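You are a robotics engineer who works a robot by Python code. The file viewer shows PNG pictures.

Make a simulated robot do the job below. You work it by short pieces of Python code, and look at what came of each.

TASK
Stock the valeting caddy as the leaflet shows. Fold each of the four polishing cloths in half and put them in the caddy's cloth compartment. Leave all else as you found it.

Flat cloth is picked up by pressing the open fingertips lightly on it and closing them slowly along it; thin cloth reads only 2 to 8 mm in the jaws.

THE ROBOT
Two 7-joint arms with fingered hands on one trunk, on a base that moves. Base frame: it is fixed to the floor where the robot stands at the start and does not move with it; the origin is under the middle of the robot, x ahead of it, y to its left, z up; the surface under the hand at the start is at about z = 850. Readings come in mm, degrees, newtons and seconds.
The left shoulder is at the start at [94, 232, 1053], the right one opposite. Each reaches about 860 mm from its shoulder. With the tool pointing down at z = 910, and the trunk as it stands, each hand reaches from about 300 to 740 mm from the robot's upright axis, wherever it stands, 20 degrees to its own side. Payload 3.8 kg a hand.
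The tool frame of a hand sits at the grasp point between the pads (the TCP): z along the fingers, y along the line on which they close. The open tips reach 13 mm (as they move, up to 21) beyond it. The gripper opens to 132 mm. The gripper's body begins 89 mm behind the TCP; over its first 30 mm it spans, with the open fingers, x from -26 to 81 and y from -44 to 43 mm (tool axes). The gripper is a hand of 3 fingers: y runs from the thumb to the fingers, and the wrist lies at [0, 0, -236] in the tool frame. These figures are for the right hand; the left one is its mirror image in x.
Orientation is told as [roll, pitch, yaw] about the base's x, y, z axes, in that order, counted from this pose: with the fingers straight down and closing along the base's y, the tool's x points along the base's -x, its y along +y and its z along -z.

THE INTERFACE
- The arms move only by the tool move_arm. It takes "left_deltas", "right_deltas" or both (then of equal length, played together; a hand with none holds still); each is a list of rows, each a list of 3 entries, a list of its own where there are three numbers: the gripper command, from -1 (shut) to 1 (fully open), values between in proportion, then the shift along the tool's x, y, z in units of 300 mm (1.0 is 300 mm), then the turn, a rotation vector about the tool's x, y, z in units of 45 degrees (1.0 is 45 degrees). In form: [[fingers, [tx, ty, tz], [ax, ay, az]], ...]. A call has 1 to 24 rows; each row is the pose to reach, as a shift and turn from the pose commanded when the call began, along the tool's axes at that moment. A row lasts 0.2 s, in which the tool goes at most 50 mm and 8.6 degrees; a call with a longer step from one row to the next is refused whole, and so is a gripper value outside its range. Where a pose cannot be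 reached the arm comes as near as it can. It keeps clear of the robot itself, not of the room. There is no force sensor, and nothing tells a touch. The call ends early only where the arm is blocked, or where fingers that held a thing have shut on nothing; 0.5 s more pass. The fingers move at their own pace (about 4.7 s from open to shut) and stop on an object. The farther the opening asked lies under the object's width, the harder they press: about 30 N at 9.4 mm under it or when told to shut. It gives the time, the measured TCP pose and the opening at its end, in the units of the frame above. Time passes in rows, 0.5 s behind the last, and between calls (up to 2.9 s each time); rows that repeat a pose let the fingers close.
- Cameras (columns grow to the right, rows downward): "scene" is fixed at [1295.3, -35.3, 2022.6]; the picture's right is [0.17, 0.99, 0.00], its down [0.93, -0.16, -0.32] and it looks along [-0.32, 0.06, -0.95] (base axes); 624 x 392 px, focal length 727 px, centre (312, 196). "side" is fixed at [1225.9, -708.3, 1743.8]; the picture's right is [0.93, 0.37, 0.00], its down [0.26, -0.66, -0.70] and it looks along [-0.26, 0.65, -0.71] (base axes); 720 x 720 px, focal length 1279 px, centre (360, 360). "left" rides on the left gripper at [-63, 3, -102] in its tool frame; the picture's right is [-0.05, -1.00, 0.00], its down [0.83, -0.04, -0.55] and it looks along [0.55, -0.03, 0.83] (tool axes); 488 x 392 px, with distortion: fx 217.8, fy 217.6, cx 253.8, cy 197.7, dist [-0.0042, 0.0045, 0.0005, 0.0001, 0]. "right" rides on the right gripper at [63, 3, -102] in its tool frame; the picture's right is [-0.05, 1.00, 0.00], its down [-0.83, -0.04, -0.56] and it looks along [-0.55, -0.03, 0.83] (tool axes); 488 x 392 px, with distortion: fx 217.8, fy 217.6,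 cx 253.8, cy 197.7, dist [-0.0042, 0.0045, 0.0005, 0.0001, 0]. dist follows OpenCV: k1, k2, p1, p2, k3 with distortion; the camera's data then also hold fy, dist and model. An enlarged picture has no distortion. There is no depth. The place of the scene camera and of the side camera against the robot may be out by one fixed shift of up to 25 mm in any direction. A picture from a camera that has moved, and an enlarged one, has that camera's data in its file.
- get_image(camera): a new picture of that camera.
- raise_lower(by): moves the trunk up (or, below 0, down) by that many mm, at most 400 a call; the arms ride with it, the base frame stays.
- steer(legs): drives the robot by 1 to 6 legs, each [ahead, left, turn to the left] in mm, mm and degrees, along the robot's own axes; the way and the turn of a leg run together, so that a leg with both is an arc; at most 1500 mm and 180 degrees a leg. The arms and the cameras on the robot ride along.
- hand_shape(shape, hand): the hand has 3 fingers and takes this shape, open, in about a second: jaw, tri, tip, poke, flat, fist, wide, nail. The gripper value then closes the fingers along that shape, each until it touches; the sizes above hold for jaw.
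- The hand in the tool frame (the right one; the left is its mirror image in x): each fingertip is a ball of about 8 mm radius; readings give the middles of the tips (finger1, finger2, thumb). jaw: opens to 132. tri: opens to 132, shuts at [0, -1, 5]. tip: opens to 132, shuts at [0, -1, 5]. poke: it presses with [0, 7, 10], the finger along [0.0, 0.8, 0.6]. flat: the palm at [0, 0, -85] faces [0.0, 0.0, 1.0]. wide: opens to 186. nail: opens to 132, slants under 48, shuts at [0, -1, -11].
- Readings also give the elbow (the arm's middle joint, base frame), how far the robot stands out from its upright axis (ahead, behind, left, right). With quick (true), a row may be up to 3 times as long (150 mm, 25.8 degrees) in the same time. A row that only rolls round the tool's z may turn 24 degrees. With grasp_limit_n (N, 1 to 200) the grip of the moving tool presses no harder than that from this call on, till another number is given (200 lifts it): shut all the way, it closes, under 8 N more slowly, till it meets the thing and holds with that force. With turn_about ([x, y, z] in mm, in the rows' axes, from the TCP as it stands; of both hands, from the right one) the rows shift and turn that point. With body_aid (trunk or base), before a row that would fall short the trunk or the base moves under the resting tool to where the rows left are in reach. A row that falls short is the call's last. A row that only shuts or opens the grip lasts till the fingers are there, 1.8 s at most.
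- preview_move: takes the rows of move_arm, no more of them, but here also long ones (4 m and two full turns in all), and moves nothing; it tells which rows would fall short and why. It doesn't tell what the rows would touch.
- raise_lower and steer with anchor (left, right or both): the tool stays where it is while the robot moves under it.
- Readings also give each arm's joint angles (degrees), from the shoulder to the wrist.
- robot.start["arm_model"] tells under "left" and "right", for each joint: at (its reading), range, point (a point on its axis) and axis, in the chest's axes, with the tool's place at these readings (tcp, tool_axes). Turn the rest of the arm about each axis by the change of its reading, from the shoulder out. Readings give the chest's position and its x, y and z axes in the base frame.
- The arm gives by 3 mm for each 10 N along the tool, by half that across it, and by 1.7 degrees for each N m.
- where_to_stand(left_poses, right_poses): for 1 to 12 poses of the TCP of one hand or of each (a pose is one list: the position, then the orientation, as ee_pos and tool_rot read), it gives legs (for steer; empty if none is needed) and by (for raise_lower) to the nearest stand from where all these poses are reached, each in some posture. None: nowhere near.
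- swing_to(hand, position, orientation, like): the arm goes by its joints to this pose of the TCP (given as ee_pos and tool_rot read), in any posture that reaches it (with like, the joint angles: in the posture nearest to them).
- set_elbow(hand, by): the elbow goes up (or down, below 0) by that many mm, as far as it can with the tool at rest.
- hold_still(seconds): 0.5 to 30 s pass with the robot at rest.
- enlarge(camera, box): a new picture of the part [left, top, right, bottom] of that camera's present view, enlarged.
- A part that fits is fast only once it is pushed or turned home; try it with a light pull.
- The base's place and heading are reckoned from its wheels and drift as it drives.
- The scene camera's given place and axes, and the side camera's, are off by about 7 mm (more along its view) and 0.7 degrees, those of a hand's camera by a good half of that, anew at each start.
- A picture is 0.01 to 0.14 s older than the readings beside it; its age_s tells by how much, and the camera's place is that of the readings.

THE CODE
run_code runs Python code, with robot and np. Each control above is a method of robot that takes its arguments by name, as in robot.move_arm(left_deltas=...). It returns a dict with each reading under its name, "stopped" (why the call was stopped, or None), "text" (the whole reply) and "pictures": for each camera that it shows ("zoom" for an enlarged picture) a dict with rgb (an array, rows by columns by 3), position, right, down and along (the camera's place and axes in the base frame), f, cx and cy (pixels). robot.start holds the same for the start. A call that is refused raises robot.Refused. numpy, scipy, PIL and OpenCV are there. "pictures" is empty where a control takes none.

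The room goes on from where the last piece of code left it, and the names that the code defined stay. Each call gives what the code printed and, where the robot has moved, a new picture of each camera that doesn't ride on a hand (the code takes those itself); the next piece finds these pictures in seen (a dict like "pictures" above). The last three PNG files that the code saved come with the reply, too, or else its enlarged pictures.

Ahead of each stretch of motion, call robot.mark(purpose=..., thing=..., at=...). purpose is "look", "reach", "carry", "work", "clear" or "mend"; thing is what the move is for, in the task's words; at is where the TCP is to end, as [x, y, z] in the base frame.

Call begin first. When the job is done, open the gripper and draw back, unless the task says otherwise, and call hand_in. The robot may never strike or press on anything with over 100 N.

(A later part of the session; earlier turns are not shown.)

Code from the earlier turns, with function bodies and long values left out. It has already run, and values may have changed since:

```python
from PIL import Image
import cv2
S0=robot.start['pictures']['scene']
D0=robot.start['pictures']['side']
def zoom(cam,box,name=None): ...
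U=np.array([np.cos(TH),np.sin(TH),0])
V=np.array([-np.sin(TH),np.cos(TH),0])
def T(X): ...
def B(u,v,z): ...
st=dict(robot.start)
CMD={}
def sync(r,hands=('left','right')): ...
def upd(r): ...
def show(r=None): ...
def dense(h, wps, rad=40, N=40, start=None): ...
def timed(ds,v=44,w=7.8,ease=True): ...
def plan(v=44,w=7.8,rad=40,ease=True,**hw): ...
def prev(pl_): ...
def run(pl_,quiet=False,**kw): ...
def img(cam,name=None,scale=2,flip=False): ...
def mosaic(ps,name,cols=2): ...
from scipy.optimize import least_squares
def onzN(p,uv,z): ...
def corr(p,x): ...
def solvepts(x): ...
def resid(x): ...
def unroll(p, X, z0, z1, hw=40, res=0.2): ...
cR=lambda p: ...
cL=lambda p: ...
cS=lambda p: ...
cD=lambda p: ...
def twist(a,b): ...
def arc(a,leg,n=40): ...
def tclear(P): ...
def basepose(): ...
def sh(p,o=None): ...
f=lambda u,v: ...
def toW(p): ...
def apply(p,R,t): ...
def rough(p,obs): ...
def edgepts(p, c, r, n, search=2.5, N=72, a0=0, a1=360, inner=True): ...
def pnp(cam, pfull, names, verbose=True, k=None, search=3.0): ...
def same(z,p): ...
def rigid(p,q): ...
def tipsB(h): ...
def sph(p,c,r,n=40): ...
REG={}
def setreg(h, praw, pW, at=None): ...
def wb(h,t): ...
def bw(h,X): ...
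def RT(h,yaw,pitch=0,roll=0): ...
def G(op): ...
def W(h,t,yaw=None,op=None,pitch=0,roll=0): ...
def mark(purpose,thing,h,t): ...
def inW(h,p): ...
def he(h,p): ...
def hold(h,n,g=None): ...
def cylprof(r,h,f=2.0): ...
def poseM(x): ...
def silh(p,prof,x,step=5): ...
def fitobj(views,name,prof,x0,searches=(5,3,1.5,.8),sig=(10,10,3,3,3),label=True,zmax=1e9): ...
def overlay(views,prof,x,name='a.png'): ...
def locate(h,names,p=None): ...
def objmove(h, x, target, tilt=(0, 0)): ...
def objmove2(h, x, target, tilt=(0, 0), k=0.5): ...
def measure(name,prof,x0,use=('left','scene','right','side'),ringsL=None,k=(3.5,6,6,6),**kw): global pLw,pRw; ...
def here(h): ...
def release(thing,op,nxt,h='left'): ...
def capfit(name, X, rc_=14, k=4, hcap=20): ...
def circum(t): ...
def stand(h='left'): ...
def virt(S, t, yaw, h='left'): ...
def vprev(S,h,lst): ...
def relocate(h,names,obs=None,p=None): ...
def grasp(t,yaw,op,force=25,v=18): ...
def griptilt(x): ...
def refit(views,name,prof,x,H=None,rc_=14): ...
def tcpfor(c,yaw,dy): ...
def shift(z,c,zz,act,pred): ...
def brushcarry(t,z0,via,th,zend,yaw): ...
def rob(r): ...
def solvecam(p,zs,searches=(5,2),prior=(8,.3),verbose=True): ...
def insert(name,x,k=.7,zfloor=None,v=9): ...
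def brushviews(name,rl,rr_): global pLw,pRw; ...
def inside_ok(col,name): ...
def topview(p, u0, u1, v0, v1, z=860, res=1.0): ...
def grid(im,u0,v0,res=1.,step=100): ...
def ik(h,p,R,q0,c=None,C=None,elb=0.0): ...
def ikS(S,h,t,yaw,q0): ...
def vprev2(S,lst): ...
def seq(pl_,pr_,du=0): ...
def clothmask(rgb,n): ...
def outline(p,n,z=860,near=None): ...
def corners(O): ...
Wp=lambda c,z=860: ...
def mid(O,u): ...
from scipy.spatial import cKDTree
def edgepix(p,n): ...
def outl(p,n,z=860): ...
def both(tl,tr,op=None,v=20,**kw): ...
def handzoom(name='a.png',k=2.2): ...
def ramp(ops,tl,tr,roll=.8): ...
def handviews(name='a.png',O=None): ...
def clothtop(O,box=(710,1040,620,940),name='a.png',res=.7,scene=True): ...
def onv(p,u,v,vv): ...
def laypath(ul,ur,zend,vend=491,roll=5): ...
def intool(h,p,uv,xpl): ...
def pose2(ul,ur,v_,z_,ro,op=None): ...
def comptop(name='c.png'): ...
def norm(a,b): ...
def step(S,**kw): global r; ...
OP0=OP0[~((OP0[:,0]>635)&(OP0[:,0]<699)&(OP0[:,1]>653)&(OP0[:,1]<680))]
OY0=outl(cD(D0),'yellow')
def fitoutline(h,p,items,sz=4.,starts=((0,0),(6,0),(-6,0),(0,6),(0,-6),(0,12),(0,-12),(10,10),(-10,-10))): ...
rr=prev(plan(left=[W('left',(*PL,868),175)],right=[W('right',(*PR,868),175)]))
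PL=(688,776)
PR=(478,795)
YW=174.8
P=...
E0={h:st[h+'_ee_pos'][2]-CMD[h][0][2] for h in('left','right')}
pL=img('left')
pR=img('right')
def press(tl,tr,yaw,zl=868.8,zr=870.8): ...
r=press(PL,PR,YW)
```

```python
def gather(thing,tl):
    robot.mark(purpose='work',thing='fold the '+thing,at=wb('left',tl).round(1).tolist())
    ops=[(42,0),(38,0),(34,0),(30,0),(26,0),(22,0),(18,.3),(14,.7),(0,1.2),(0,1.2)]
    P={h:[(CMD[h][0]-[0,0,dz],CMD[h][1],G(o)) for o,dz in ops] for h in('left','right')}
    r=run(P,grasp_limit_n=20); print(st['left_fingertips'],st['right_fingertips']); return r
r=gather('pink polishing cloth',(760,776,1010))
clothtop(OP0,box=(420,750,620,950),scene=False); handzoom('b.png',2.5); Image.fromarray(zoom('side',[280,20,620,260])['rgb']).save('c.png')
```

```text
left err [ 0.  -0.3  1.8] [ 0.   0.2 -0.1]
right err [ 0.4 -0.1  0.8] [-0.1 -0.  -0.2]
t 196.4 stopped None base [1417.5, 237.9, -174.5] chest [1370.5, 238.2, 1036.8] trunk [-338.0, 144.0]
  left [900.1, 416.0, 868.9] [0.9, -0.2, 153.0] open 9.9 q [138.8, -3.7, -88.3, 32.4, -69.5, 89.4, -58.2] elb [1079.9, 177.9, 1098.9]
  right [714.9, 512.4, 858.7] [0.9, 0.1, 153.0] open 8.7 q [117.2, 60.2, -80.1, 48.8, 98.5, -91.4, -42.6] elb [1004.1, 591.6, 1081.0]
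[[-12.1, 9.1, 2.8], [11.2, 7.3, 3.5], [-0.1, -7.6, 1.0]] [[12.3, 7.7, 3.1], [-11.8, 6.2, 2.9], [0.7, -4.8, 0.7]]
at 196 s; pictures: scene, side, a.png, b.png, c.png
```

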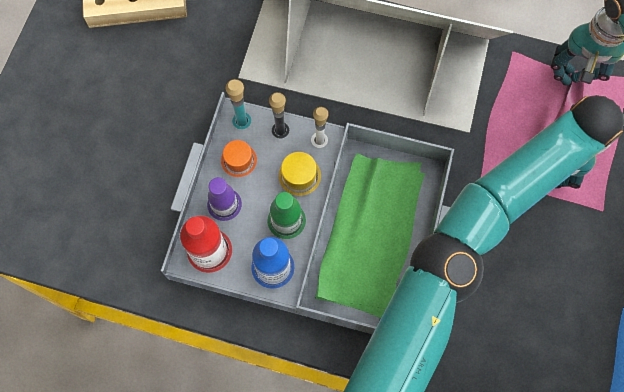

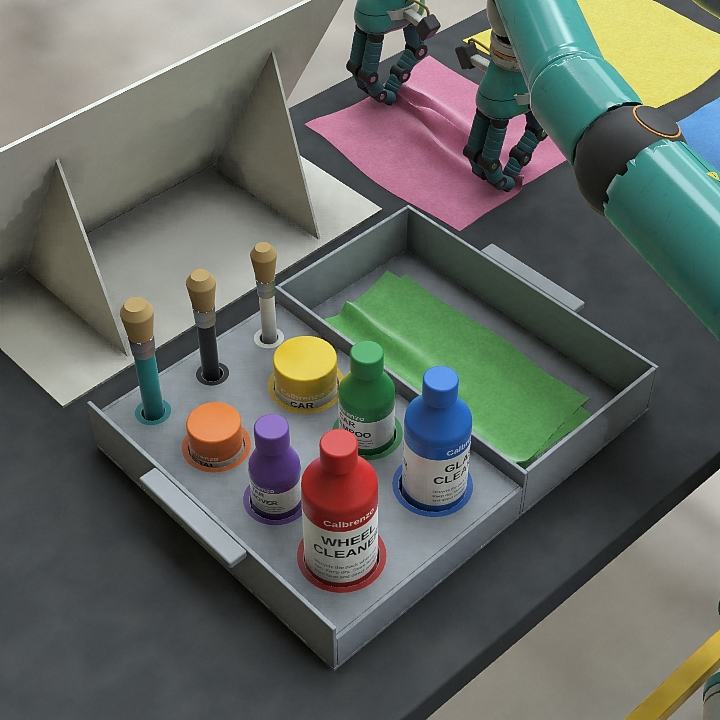

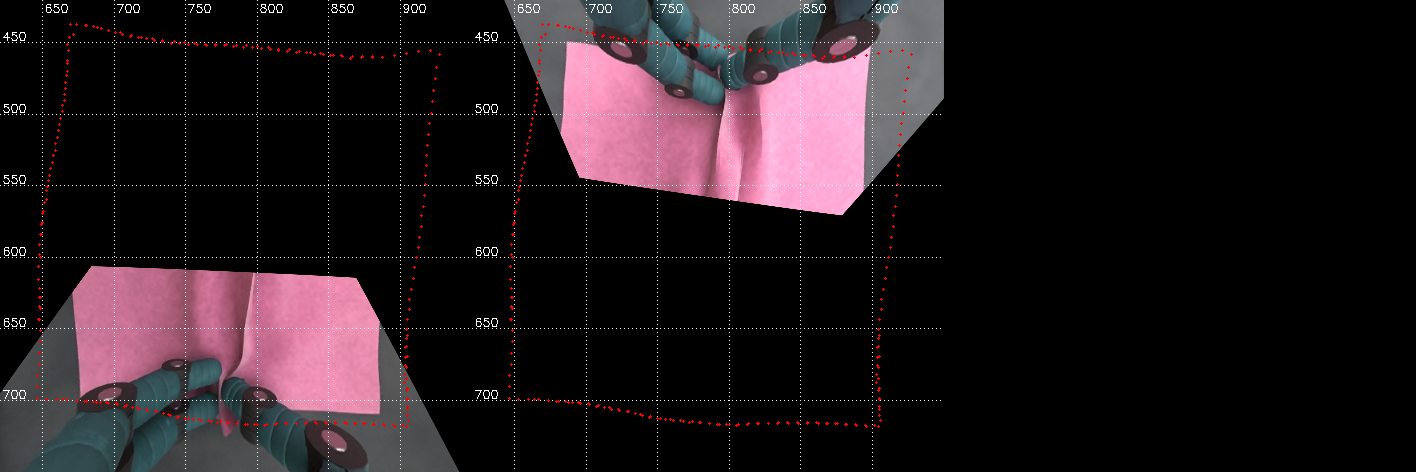

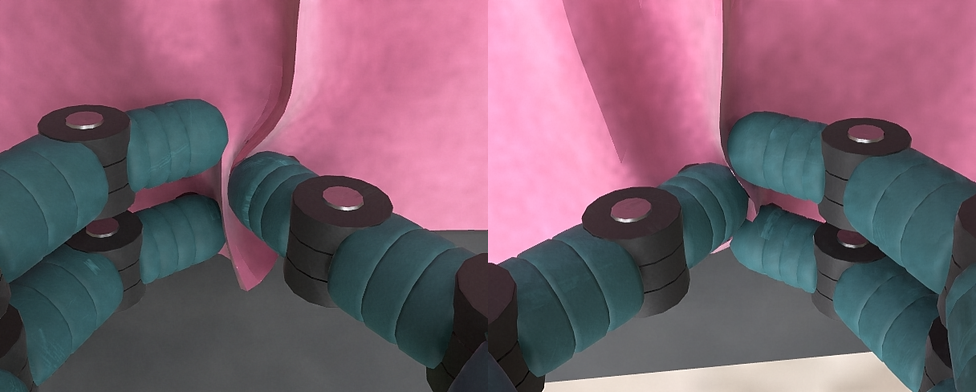

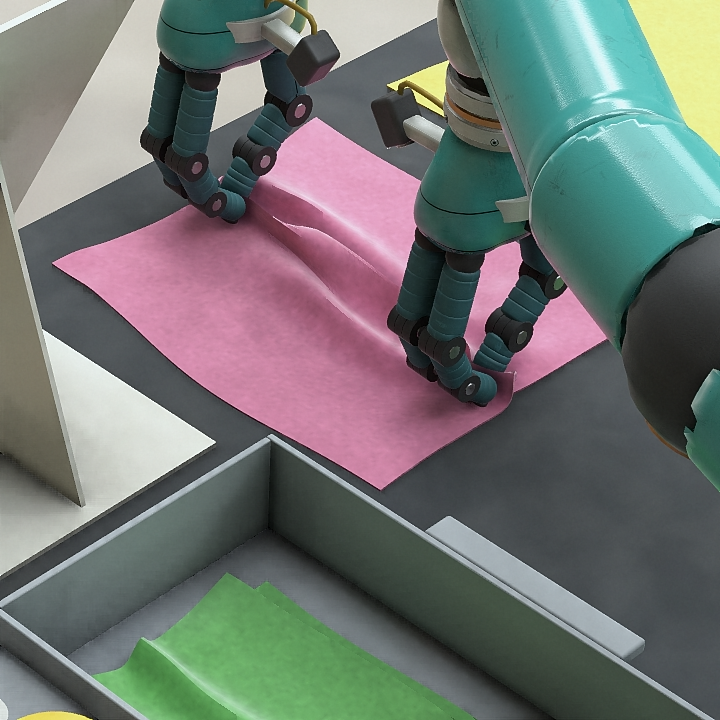

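```python
def lift(tl,tr,yaw,du,z1=1030,dv=0):
    sep=np.hypot(tl[0]-tr[0],tl[1]-tr[1]); cu=(tl[0]+tr[0])/2+du; cv=(tl[1]+tr[1])/2+dv
    P1=plan(left=[W('left',(*tl,889),yaw)],right=[W('right',(*tr,890),yaw)],v=8,ease=False); ds=[]
    for h,t_,s_ in(('left',tl,1),('right',tr,-1)):
        ds.append(dense(h,[W(h,(t_[0]+du*.3,t_[1],960),yaw),W(h,(cu+s_*sep/2,cv,z1),180)],30,start=P1[h][-1]))
    P2=timed(ds,v=22); return {h:P1[h]+p for h,p in zip(('left','right'),P2)}
P=lift(PL,PR,YW,100); rr=prev(P)
if 'every row' in rr['text']:
    r=run(P); print(st['left_fingertips'],st['right_fingertips'])
    handviews('a.png'); Image.fromarray(zoom('side',[340,0,700,300])['rgb']).save('b.png')
```

```text
13 rows; every row is in reach
left fingertips at the last pose, as now bent (base frame): [[982.0, 384.0, 1026.0], [1005.0, 376.0, 1026.0], [1000.0, 395.0, 1028.0]]
right fingertips at the last pose, as now bent (base frame): [[812.0, 456.0, 1015.0], [790.0, 466.0, 1015.0], [806.0, 472.0, 1018.0]]
left err [-0.7 -0.8  0.6] [ 0.1  0.1 -0.1]
right err [ 0.3 -0.4  0.2] [ 0.1  0.1 -0.2]
t 199.5 stopped None base [1417.5, 237.9, -174.5] chest [1370.2, 238.3, 1037.3] trunk [-338.0, 144.0]
  left [996.2, 387.2, 1030.1] [-0.1, -0.1, 158.2] open 8.1 q [153.9, 14.5, -80.0, 61.9, -58.8, 96.8, -35.0] elb [1087.9, 106.9, 1215.0]
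  right [803.9, 466.5, 1018.5] [-0.1, -0.1, 158.2] open 4.0 q [131.7, 69.4, -75.1, 71.4, 103.4, -108.3, -28.7] elb [1039.0, 622.2, 1155.1]
[[-12.1, 9.7, 3.6], [11.2, 7.3, 3.5], [0.3, -6.6, 2.0]] [[12.2, 6.3, 3.7], [-12.0, 5.9, 3.2], [0.2, -4.8, 1.6]]
at 201 s; pictures: scene, side, a.png, b.png
```

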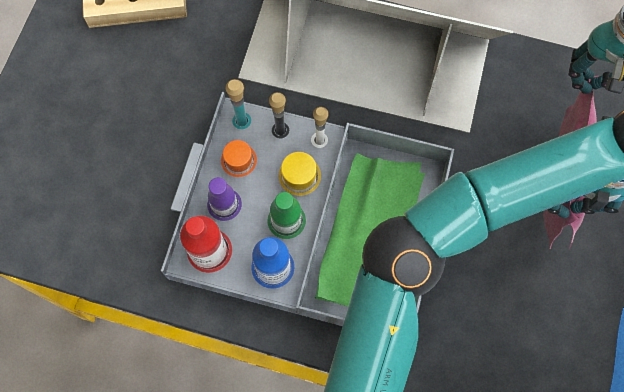

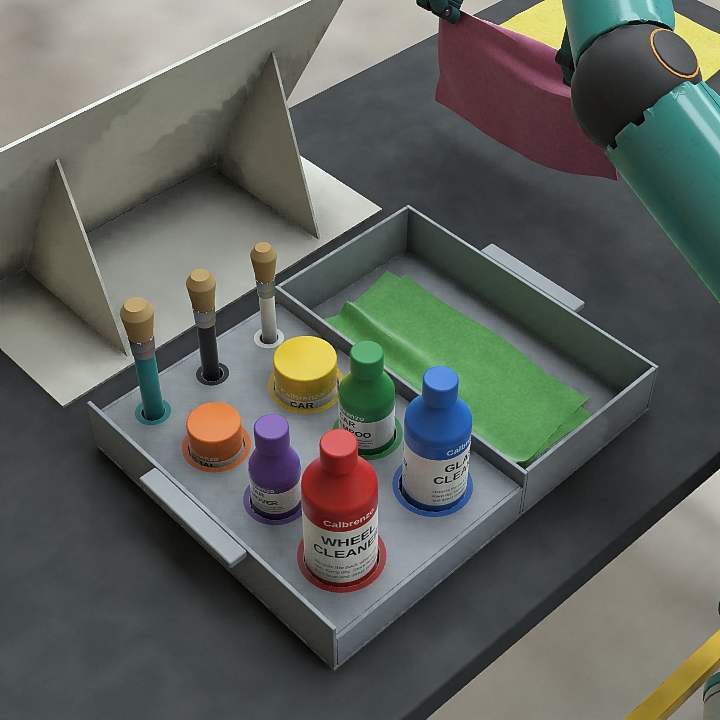

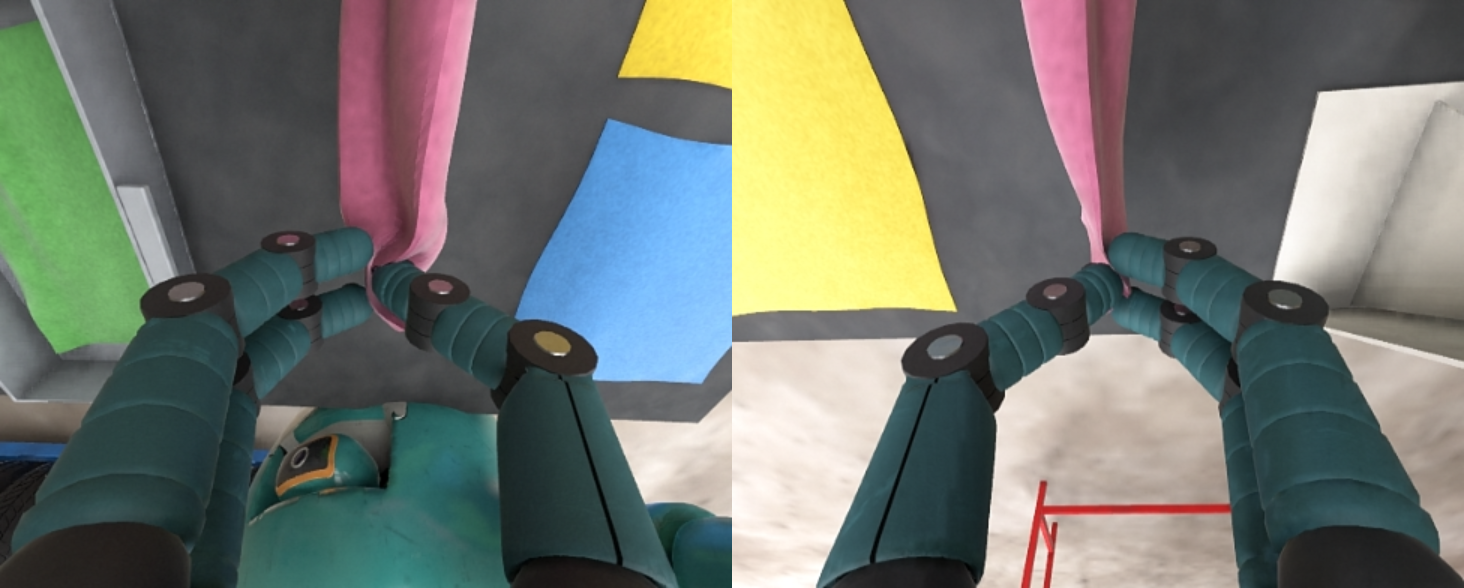

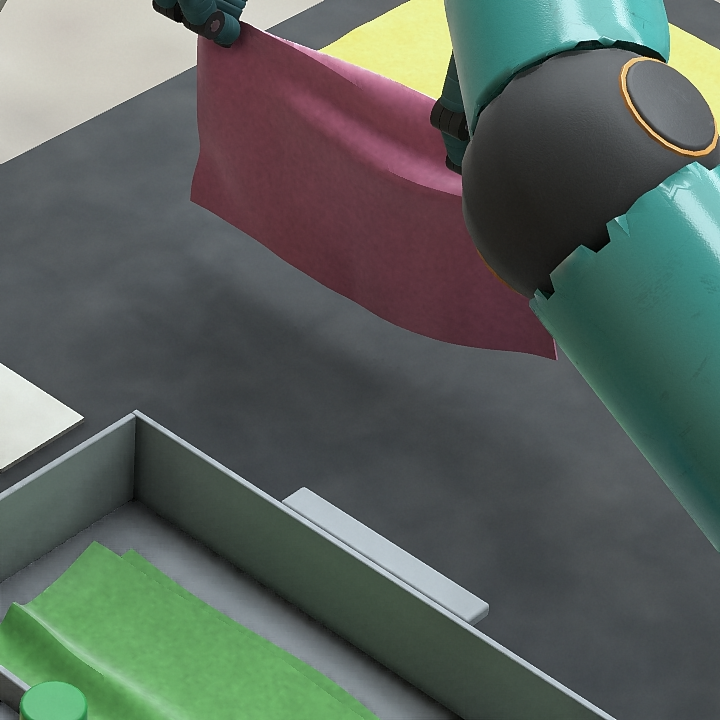

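```python
def laypath(ul,ur,zend,vend=480,pre=None):
    prof_=[(660,1008,0),(613,1003,0),(570,992,0),(538,961,2),(514,zend+44,5),(495,zend+12,9),(vend,zend,12)]
    d={h:[W(h,(u,v_,z_),180,None,0,ro) for v_,z_,ro in prof_] for h,u in(('left',ul),('right',ur))}
    A=timed([dense(h,([W(h,(u-pre[0],pre[1],1022),180)] if pre else [])+d[h][:1],50) for h,u in(('left',ul),('right',ur))],v=28,ease=False)
    Bp=timed([dense(h,d[h][1:],15,start=a[-1]) for h,a in zip(d,A)],v=16,ease=False)
    return {h:a+b for h,a,b in zip(d,A,Bp)}
P=laypath(956,745,888,pre=(12,720)); rr=prev(P); print(np.array([bw('left',p[0]) for p in P['left']]))
if 'every row' in rr['text']:
    mark('carry','pink polishing cloth','left',(956,480,888))
    r=run(P); print(st['left_fingertips'],st['right_fingertips'])
    handviews('a.png'); comptop()
```

```text
24 rows; every row is in reach
left fingertips at the last pose, as now bent (base frame): [[1025.0, 37.0, 885.0], [1047.0, 30.0, 886.0], [1042.0, 48.0, 884.0]]
right fingertips at the last pose, as now bent (base frame): [[855.0, 110.0, 874.0], [833.0, 119.0, 874.0], [848.0, 125.0, 875.0]]
[[ 811.5  775.8 1028.8]
 [ 834.6  766.1 1027.6]
 [ 857.7  756.3 1026.4]
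 [ 880.8  746.6 1025.3]
 [ 903.8  736.8 1024. ]
 [ 925.5  724.4 1022.1]
 [ 942.9  706.9 1018.7]
 [ 951.2  684.  1013.6]
 [ 956.   660.  1008. ]
 [ 956.   644.8 1006.4]
 [ 956.   629.6 1004.8]
 [ 956.   614.5 1002.7]
 [ 956.   599.5  999.5]
 [ 956.   584.7  995.8]
 [ 956.   570.6  990.1]
 [ 956.   558.5  980.8]
 [ 956.   547.5  970.2]
 [ 956.   536.9  959.2]
 [ 956.   526.9  947.6]
 [ 956.   517.4  935.7]
 [ 956.   508.8  923.1]
 [ 956.   500.9  910. ]
 [ 956.   491.7  897.9]
 [ 956.   480.   888. ]]
left err [ 0.1 -0.3 -0.1] [ 0. -0.  0.]
right err [ 0.2 -0.6  0.8] [0.  0.1 0. ]
t 209.7 stopped None base [1417.5, 237.9, -174.5] chest [1370.3, 238.1, 1036.4] trunk [-338.0, 144.0]
  left [1039.7, 41.9, 887.4] [12.0, 0.0, 158.3] open 7.8 q [133.3, 69.6, -85.1, 131.4, -78.0, 91.8, -28.1] elb [1120.1, -203.0, 1154.9]
  right [846.7, 120.6, 877.1] [12.0, -0.1, 158.4] open 4.0 q [126.1, 34.2, -77.8, 73.5, 97.7, -79.9, 4.3] elb [981.0, 440.9, 1093.8]
[[-12.1, 9.7, 3.6], [11.2, 7.3, 3.5], [0.3, -6.6, 2.0]] [[12.2, 6.3, 3.7], [-12.0, 5.9, 3.2], [0.2, -4.8, 1.6]]
at 210 s; pictures: scene, side, a.png, c.png
```

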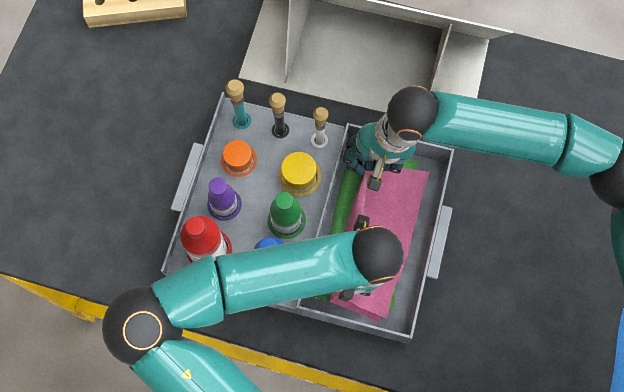

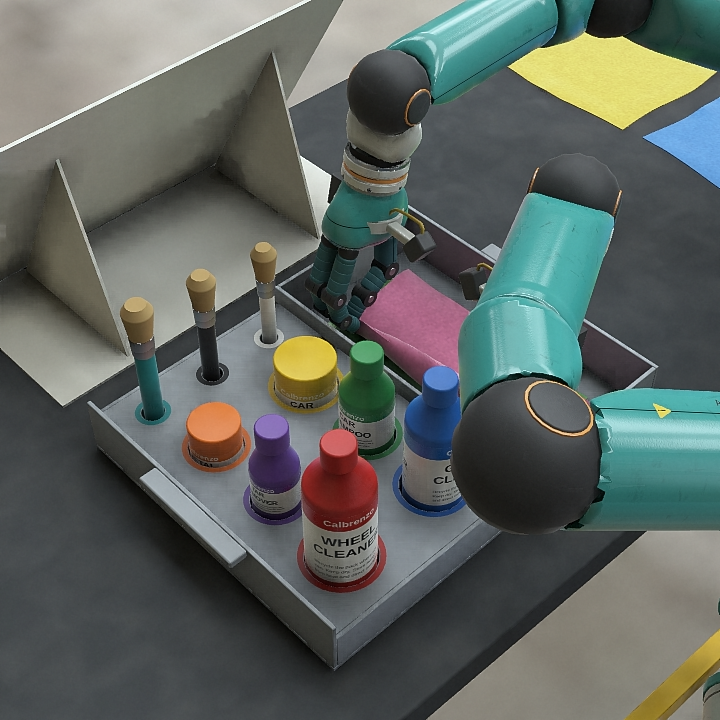

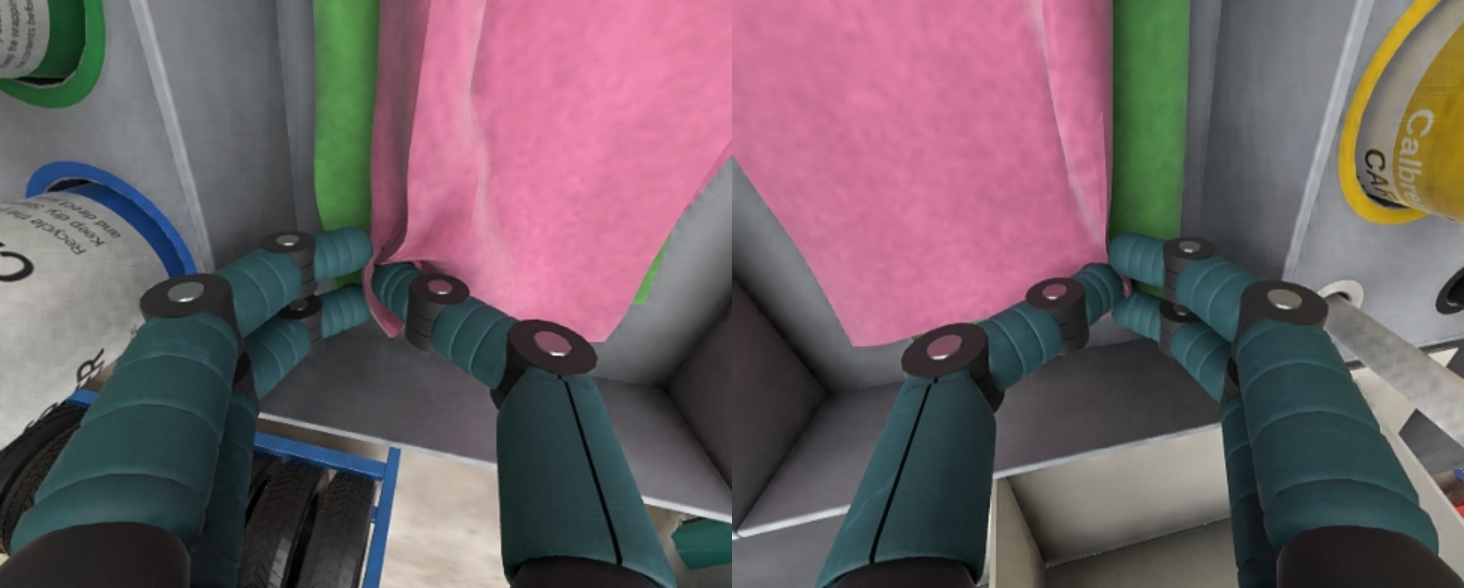

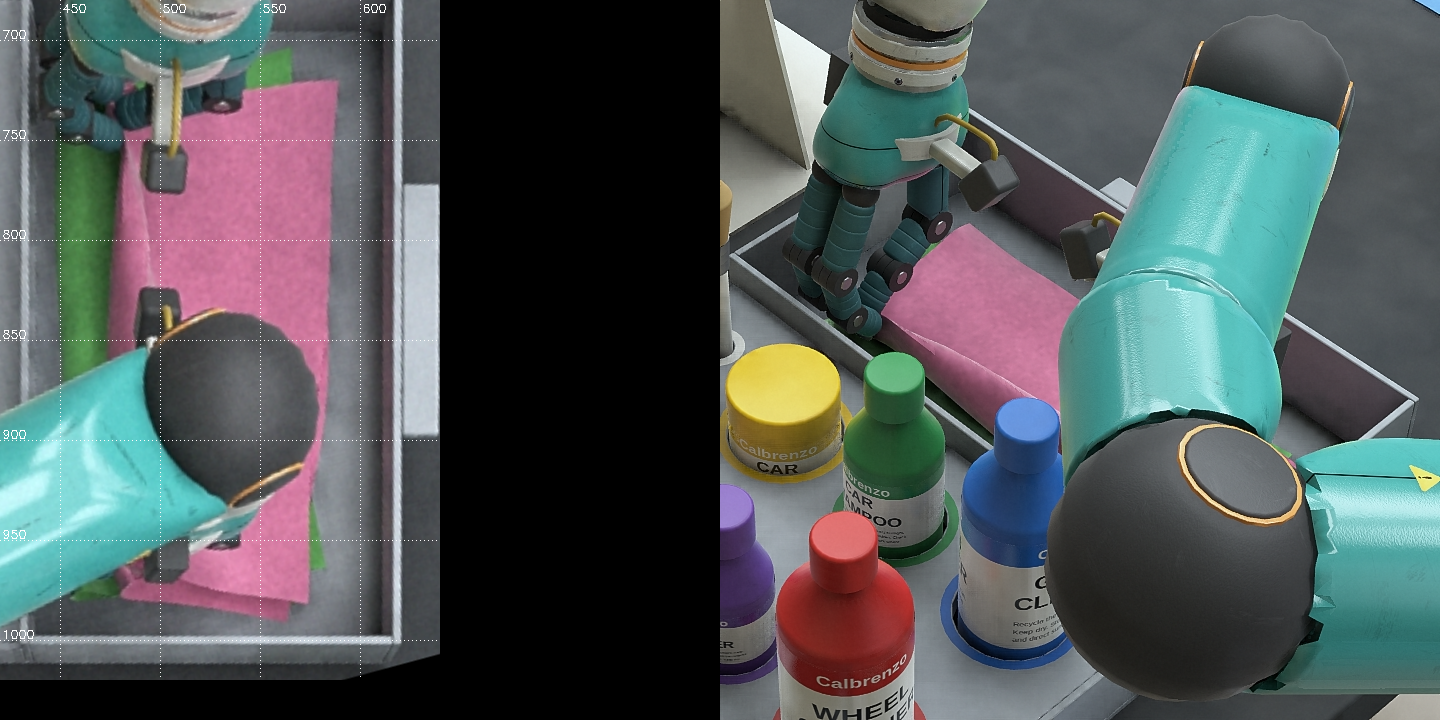

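```python
def letgo(thing,ul,ur,z,v0=482):
    mark('clear',thing,'left',(ul,490,965))
    run({h:[(wb(h,(u,v0,z+2)),RT(h,180,0,12),G(22))]*2 for h,u in(('left',ul),('right',ur))},quiet=True)
    return run(plan(left=[W('left',(ul,v0-1,z+24),180,None,0,10),W('left',(ul,492,975),180,None,0,2)],right=[W('right',(ur,v0-1,z+24),180,None,0,10),W('right',(ur,492,975),180,None,0,2)],v=16))
r=letgo('pink polishing cloth',956,745,888)
handviews('a.png'); comptop()
```

```text
left err [ 0.3 -0.3 -0.3] [ 0.1  0.1 -0.2]
right err [0.3 0.  0.4] [ 0.1 -0.1  0. ]
t 212.9 stopped None base [1417.5, 237.9, -174.5] chest [1370.1, 238.1, 1036.6] trunk [-338.0, 144.0]
  left [1044.3, 53.0, 974.2] [1.9, -0.1, 158.1] open 20.8 q [140.0, 75.2, -78.3, 123.8, -61.8, 94.1, -37.5] elb [1152.1, -218.8, 1182.1]
  right [851.2, 132.4, 963.7] [1.9, 0.1, 158.4] open 22.3 q [136.6, 27.8, -78.0, 56.8, 105.1, -97.2, -2.7] elb [999.8, 394.9, 1145.1]
at 213 s; pictures: scene, side, a.png, c.png
```

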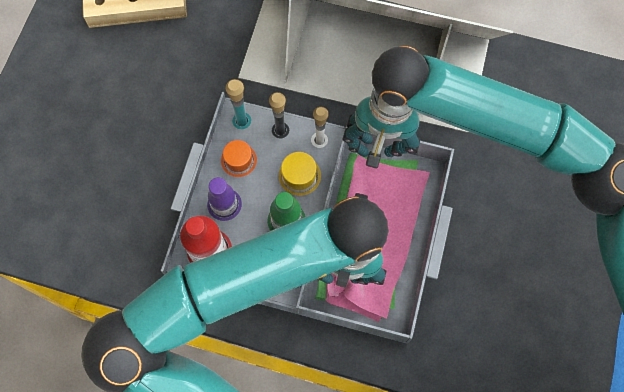

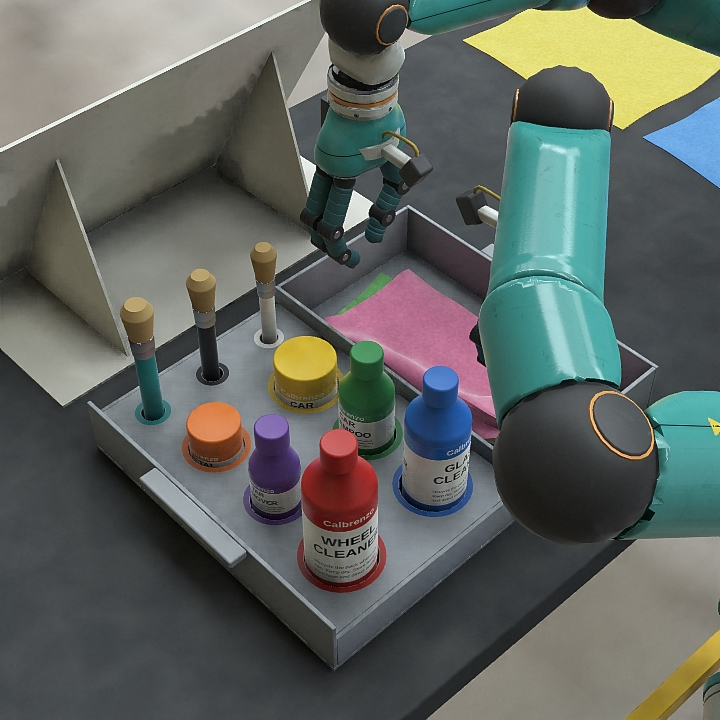

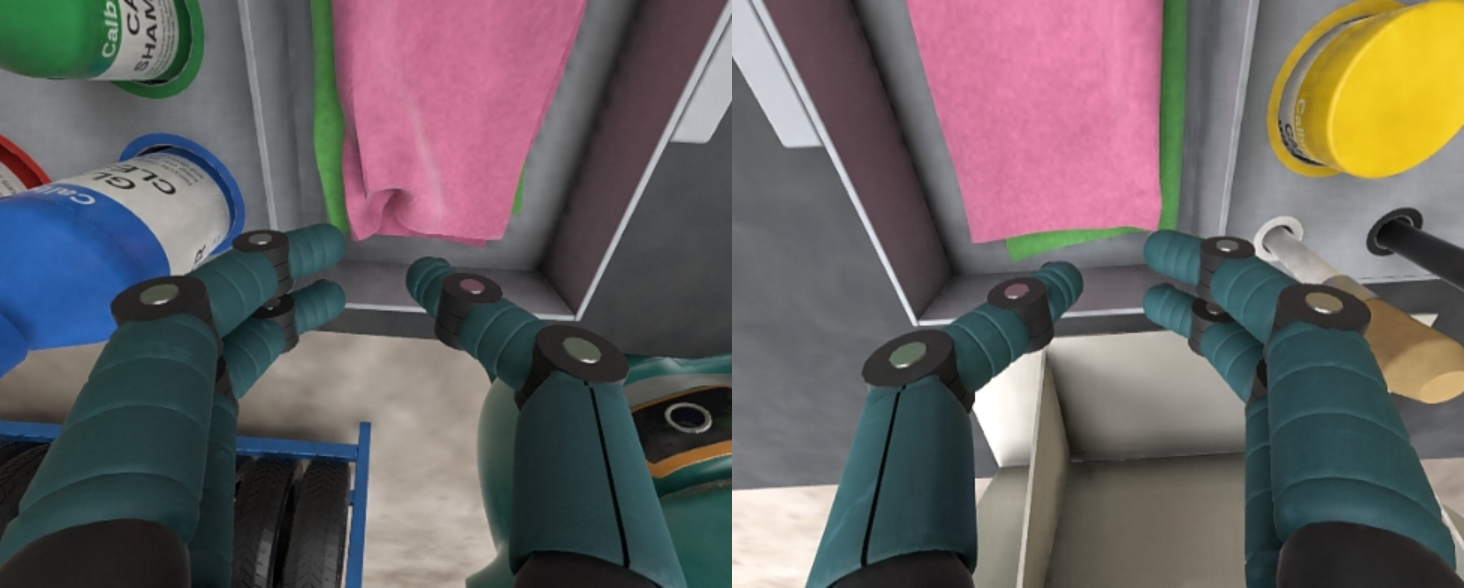

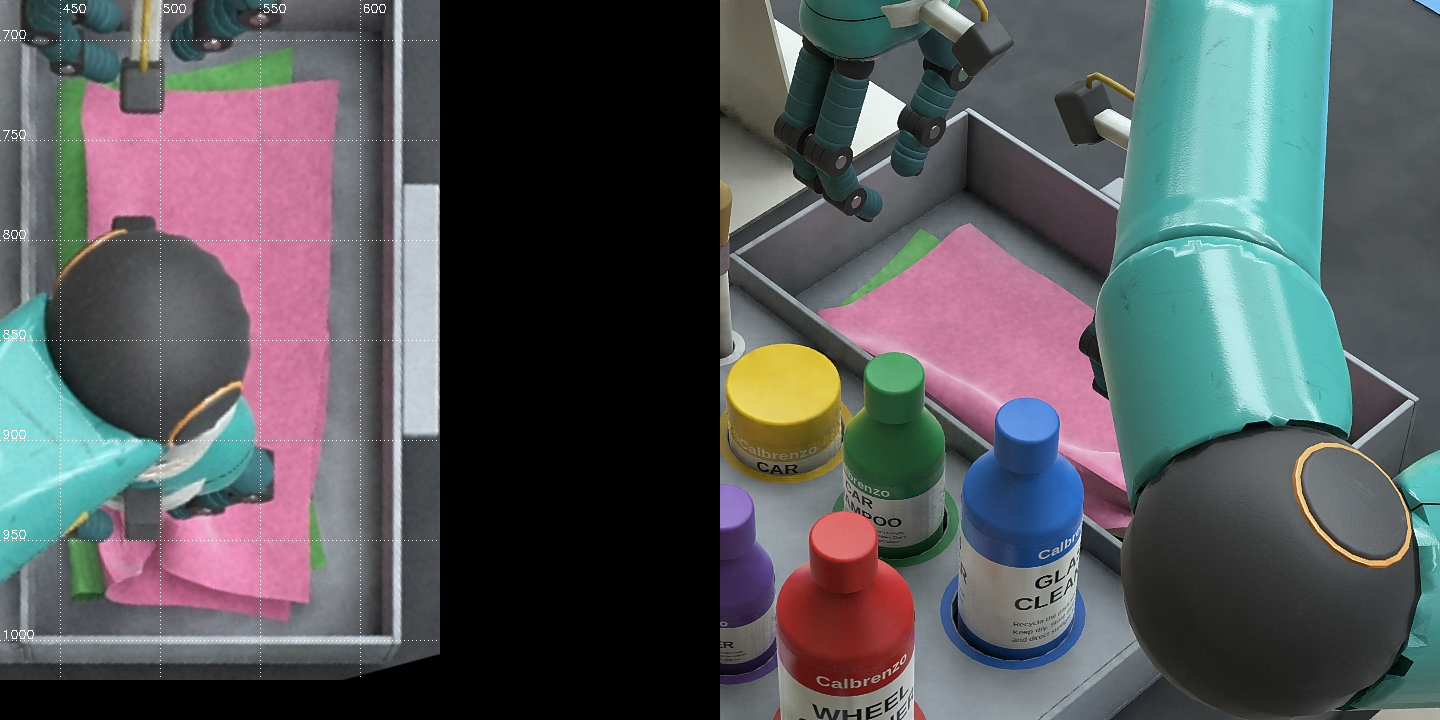

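```python
comptop()
```

```text
at 213 s; pictures: c.png
```

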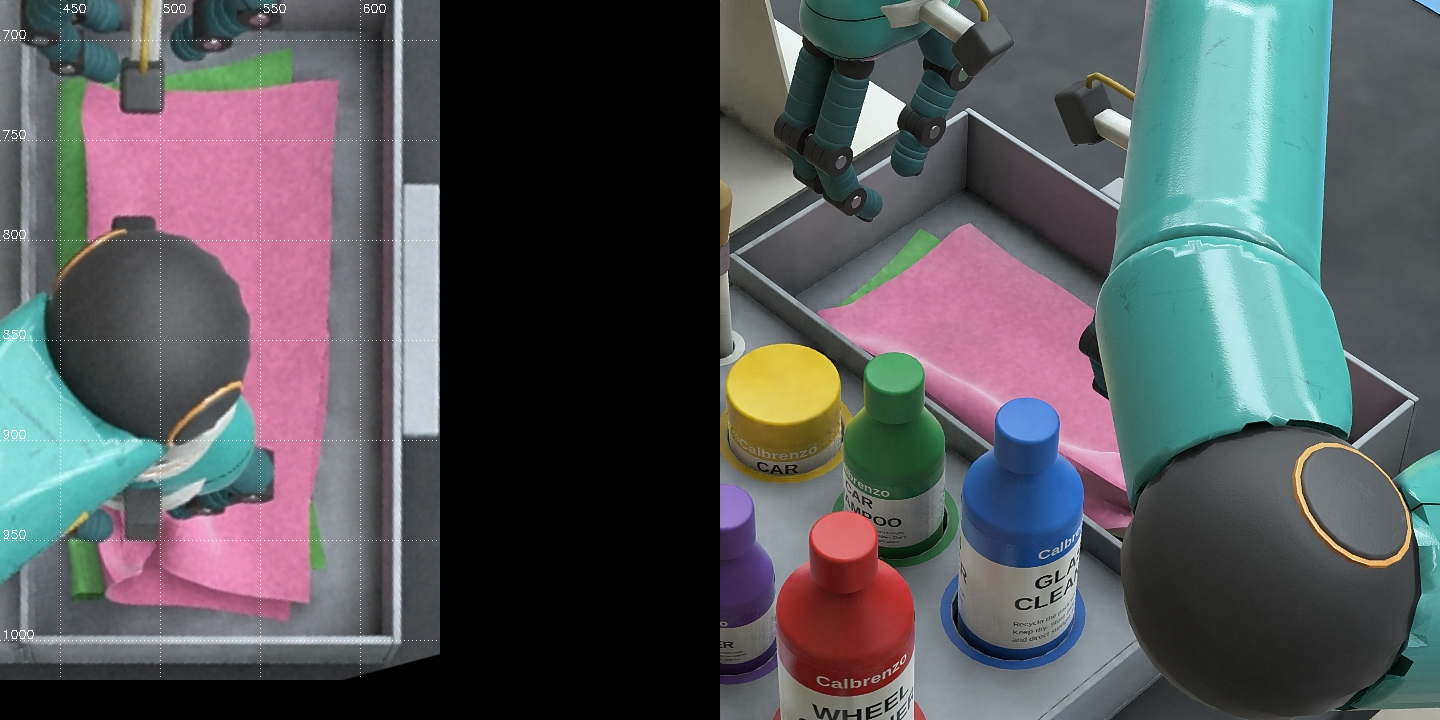

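```python
handviews('a.png')
z1=zoom('scene',[310,260,420,340]); z2=zoom('right',[120,0,380,200])
mosaic([z1['rgb'],z2['rgb']],'b.png')
print(st['text'] if 'text' in st else st)
```

```text
time_s: 0.0
left_ee_pos: [462.8, 230.8, 1020.6]
left_tool_rot: [-0.1, -0.6, 0.1]
left_opening: 131.8
left_shape: jaw
left_fingertips: [[-12.1, 74.8, 4.4], [11.5, 74.1, 5.1], [0.3, -74.6, 4.0]]
left_joint angles: [149.2, 82.2, -91.5, 106.3, -61.1, 98.3, -34.3]
left_elbow: [274.2, 458.0, 1198.0]
right_ee_pos: [351.3, -123.6, 1086.1]
right_tool_rot: [0.1, 0.1, 0.3]
right_opening: 131.8
right_shape: jaw
right_fingertips: [[12.1, 73.9, 4.7], [-11.9, 74.4, 5.3], [0.0, -75.0, 4.1]]
right_joint angles: [156.8, 71.1, -78.1, 114.0, 134.0, -101.6, -8.3]
right_elbow: [290.9, -404.8, 1242.0]
trunk travel left (down, up): [-337.0, 144.0]
robot x, y, heading: [2.5, 0.3, -0.1]
stands out: [550.0, 280.0, 530.0, 470.0]
chest position: [48.8, 0.1, 1036.7]
chest axes: [[0.8656, 0.0, -0.5008], [0.0, 1.0, 0.0], [0.5008, 0.0, 0.8656]]
at 213 s; pictures: a.png, b.png
```

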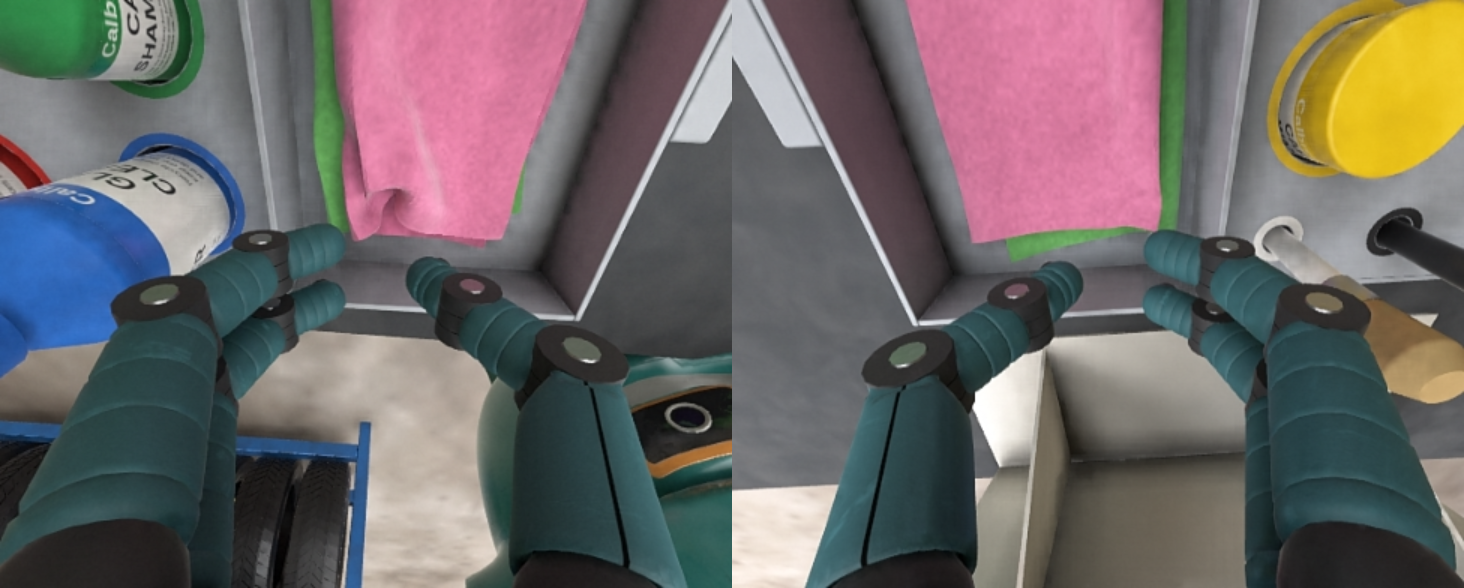

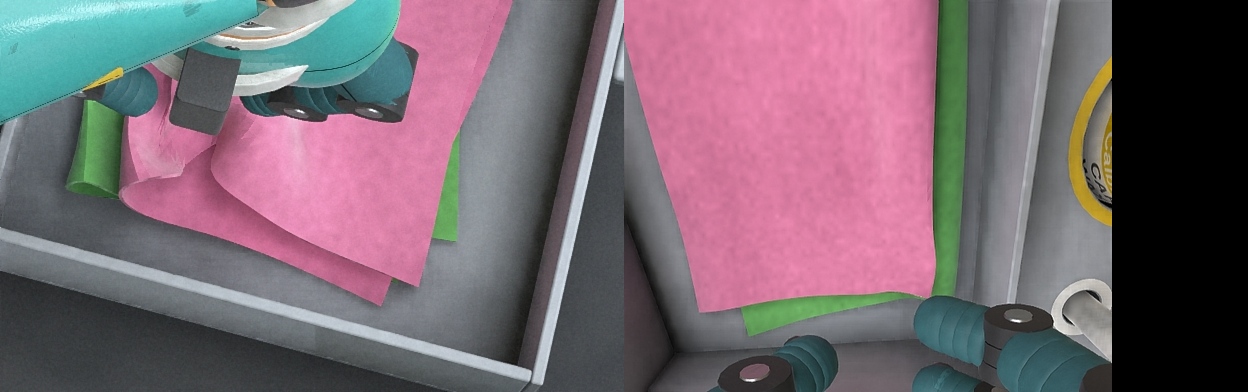

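```python
zl=zoom('left',[200,60,360,190]); zs=zoom('scene',[322,275,392,330]); zd=zoom('side',[440,340,540,440])
mosaic([cv2.resize(z_['rgb'],(int(z_['rgb'].shape[1]*600/z_['rgb'].shape[0]),600)) for z_ in(zl,zs,zd)],'b.png',2)
print([z_['rgb'].shape for z_ in(zl,zs,zd)])
print(T(np.array(cS(zs)['position'])),T(np.array(inW('left',he('left',zl))['position'])),T(np.array(cD(zd)['position'])))
```

```text
[(392, 488, 3), (392, 624, 3), (720, 720, 3)]
[1191.3  500.7 2025.4] [ 894.7  494.5 1076.1] [1407.1 -132.5 1747.1]
at 213 s; pictures: b.png
```

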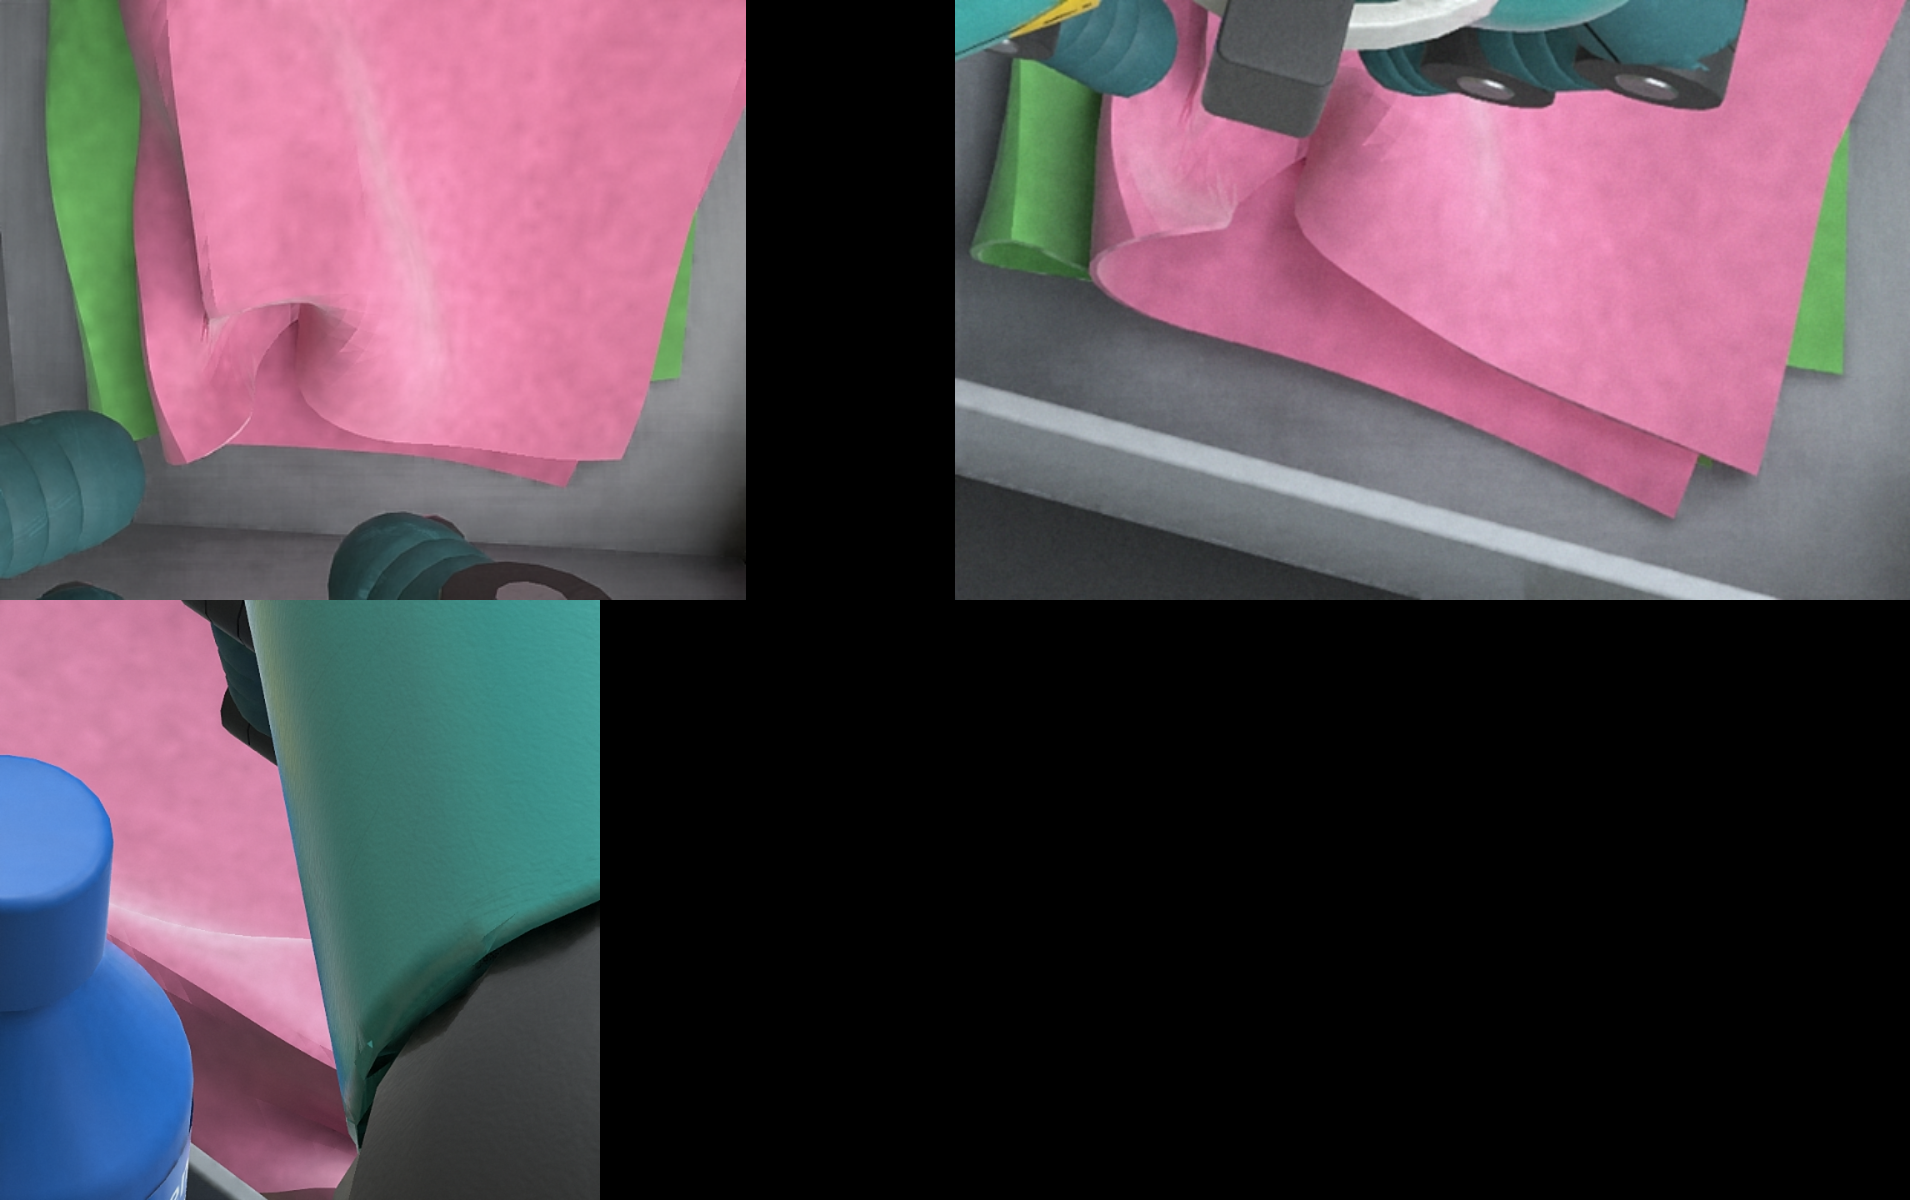

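```python
def ray_(p,px):
    d=np.array(p['along'])+np.array(p['right'])*(px[0]-p['cx'])/p['f']+np.array(p['down'])*(px[1]-p['cy'])/p['f']; return np.array(p['position'],float),d/np.linalg.norm(d)
def tri_(obs):
    A=np.zeros((3,3));b=np.zeros(3);rs=[ray_(p,px) for p,px in obs]
    for o,d in rs: M=np.eye(3)-np.outer(d,d);A+=M;b+=M@o
    X=np.linalg.solve(A,b); return T(X).round(1),[round(float(np.linalg.norm(np.cross(X-o,d))),1) for o,d in rs]
ql=inW('left',he('left',zl)); qs=cS(zs); qd=cD(zd); k=600/392
for n,a,b in[('top corner',(622,459),(1757,475)),('bot corner',(566,486),(1673,517)),('green corner',(680,378),(1842,373)),('omega -v',(210,322),(1190,122)),('neck',(298,325),(1305,160)),('lowfold',(178,462),(1095,268)),('kink',(248,422),(1230,226)),('neck low',(300,385),(1296,212))]:
    print(n,tri_([(ql,np.array(a)/k),(qs,(np.array(b)-[955,0])/k)]))
# ridge line: -v edge of the loop, left camera plane against side camera rays
o,d1=ray_(ql,np.array((210,322))/k);_,d2=ray_(ql,np.array((168,30))/k); n_=np.cross(d1,d2)
for px in((130,945),(230,1008),(335,1068)):
    o2,d=ray_(qd,(np.array(px)-[0,600])*1.2); t=((o-o2)@n_)/(d@n_); print(T(o2+t*d))
print(st['left_fingertips'],st['right_fingertips'],here('left'),here('right'),st['left_joint angles'])
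```

```text
top corner (array([981.2, 574.2, 866. ]), [0.0, 0.0])
bot corner (array([989.8, 564.1, 863.2]), [0.2, 0.2])
green corner (array([963. , 583. , 863.4]), [0.2, 0.2])
omega -v (array([953.8, 481.8, 874.1]), [0.4, 0.4])
neck (array([954.3, 499.5, 871.3]), [0.4, 0.4])
lowfold (array([980.2, 475.2, 883.4]), [1.7, 1.7])
kink (array([969.6, 491. , 886.4]), [0.0, 0.0])
neck low (array([963.8, 500.4, 879.8]), [0.7, 0.7])
[899.5 475.2 893.9]
[917.6 478.  892. ]
[936.1 481.1 891.1]
[[-12.4, 19.3, 5.8], [11.8, 19.5, 4.5], [-0.6, -20.1, 4.6]] [[12.2, 19.4, 4.6], [-12.3, 19.0, 5.4], [-0.2, -19.4, 3.5]] [956. 492. 975.] [745. 492. 975.] [140.0, 75.2, -78.3, 123.8, -61.8, 94.1, -37.5]
at 213 s; pictures: none, as the robot has not moved
```

```python
print(stand(),stand('right'))
print(corners(OY0))
SY=(1240,1098,205)
vprev2(SY,[[((956,788,975),180),((745,788,975),180)],[((820,960,960),180),((610,960,960),180)],[((693,1078,900),180),((483,1078,900),180)],[((693,1078,868),180),((483,1078,868),180)],[((793,1078,1030),180),((583,1078,1030),180)]])
zd=cD(zoom('side',[420,0,720,260]))
im=grid(topview(cD(img('side')),400,1080,640,1280,res=.8),400,640,.8,50); mosaic([im,zd['rgb']],'a.png')
```

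```text
(np.float64(1234.726708861233), np.float64(801.6033910649979), np.float64(-152.79442860881304)) (np.float64(1232.6922168123378), np.float64(799.0586823531397), np.float64(-152.8542637502302))
[[ 754.5  439.4]
 [ 576.4 1210.7]
 [ 663.7 1205.1]
 [1192.8  351.5]]
['every row is in reach']
at 213 s; pictures: scene, side, a.png
```

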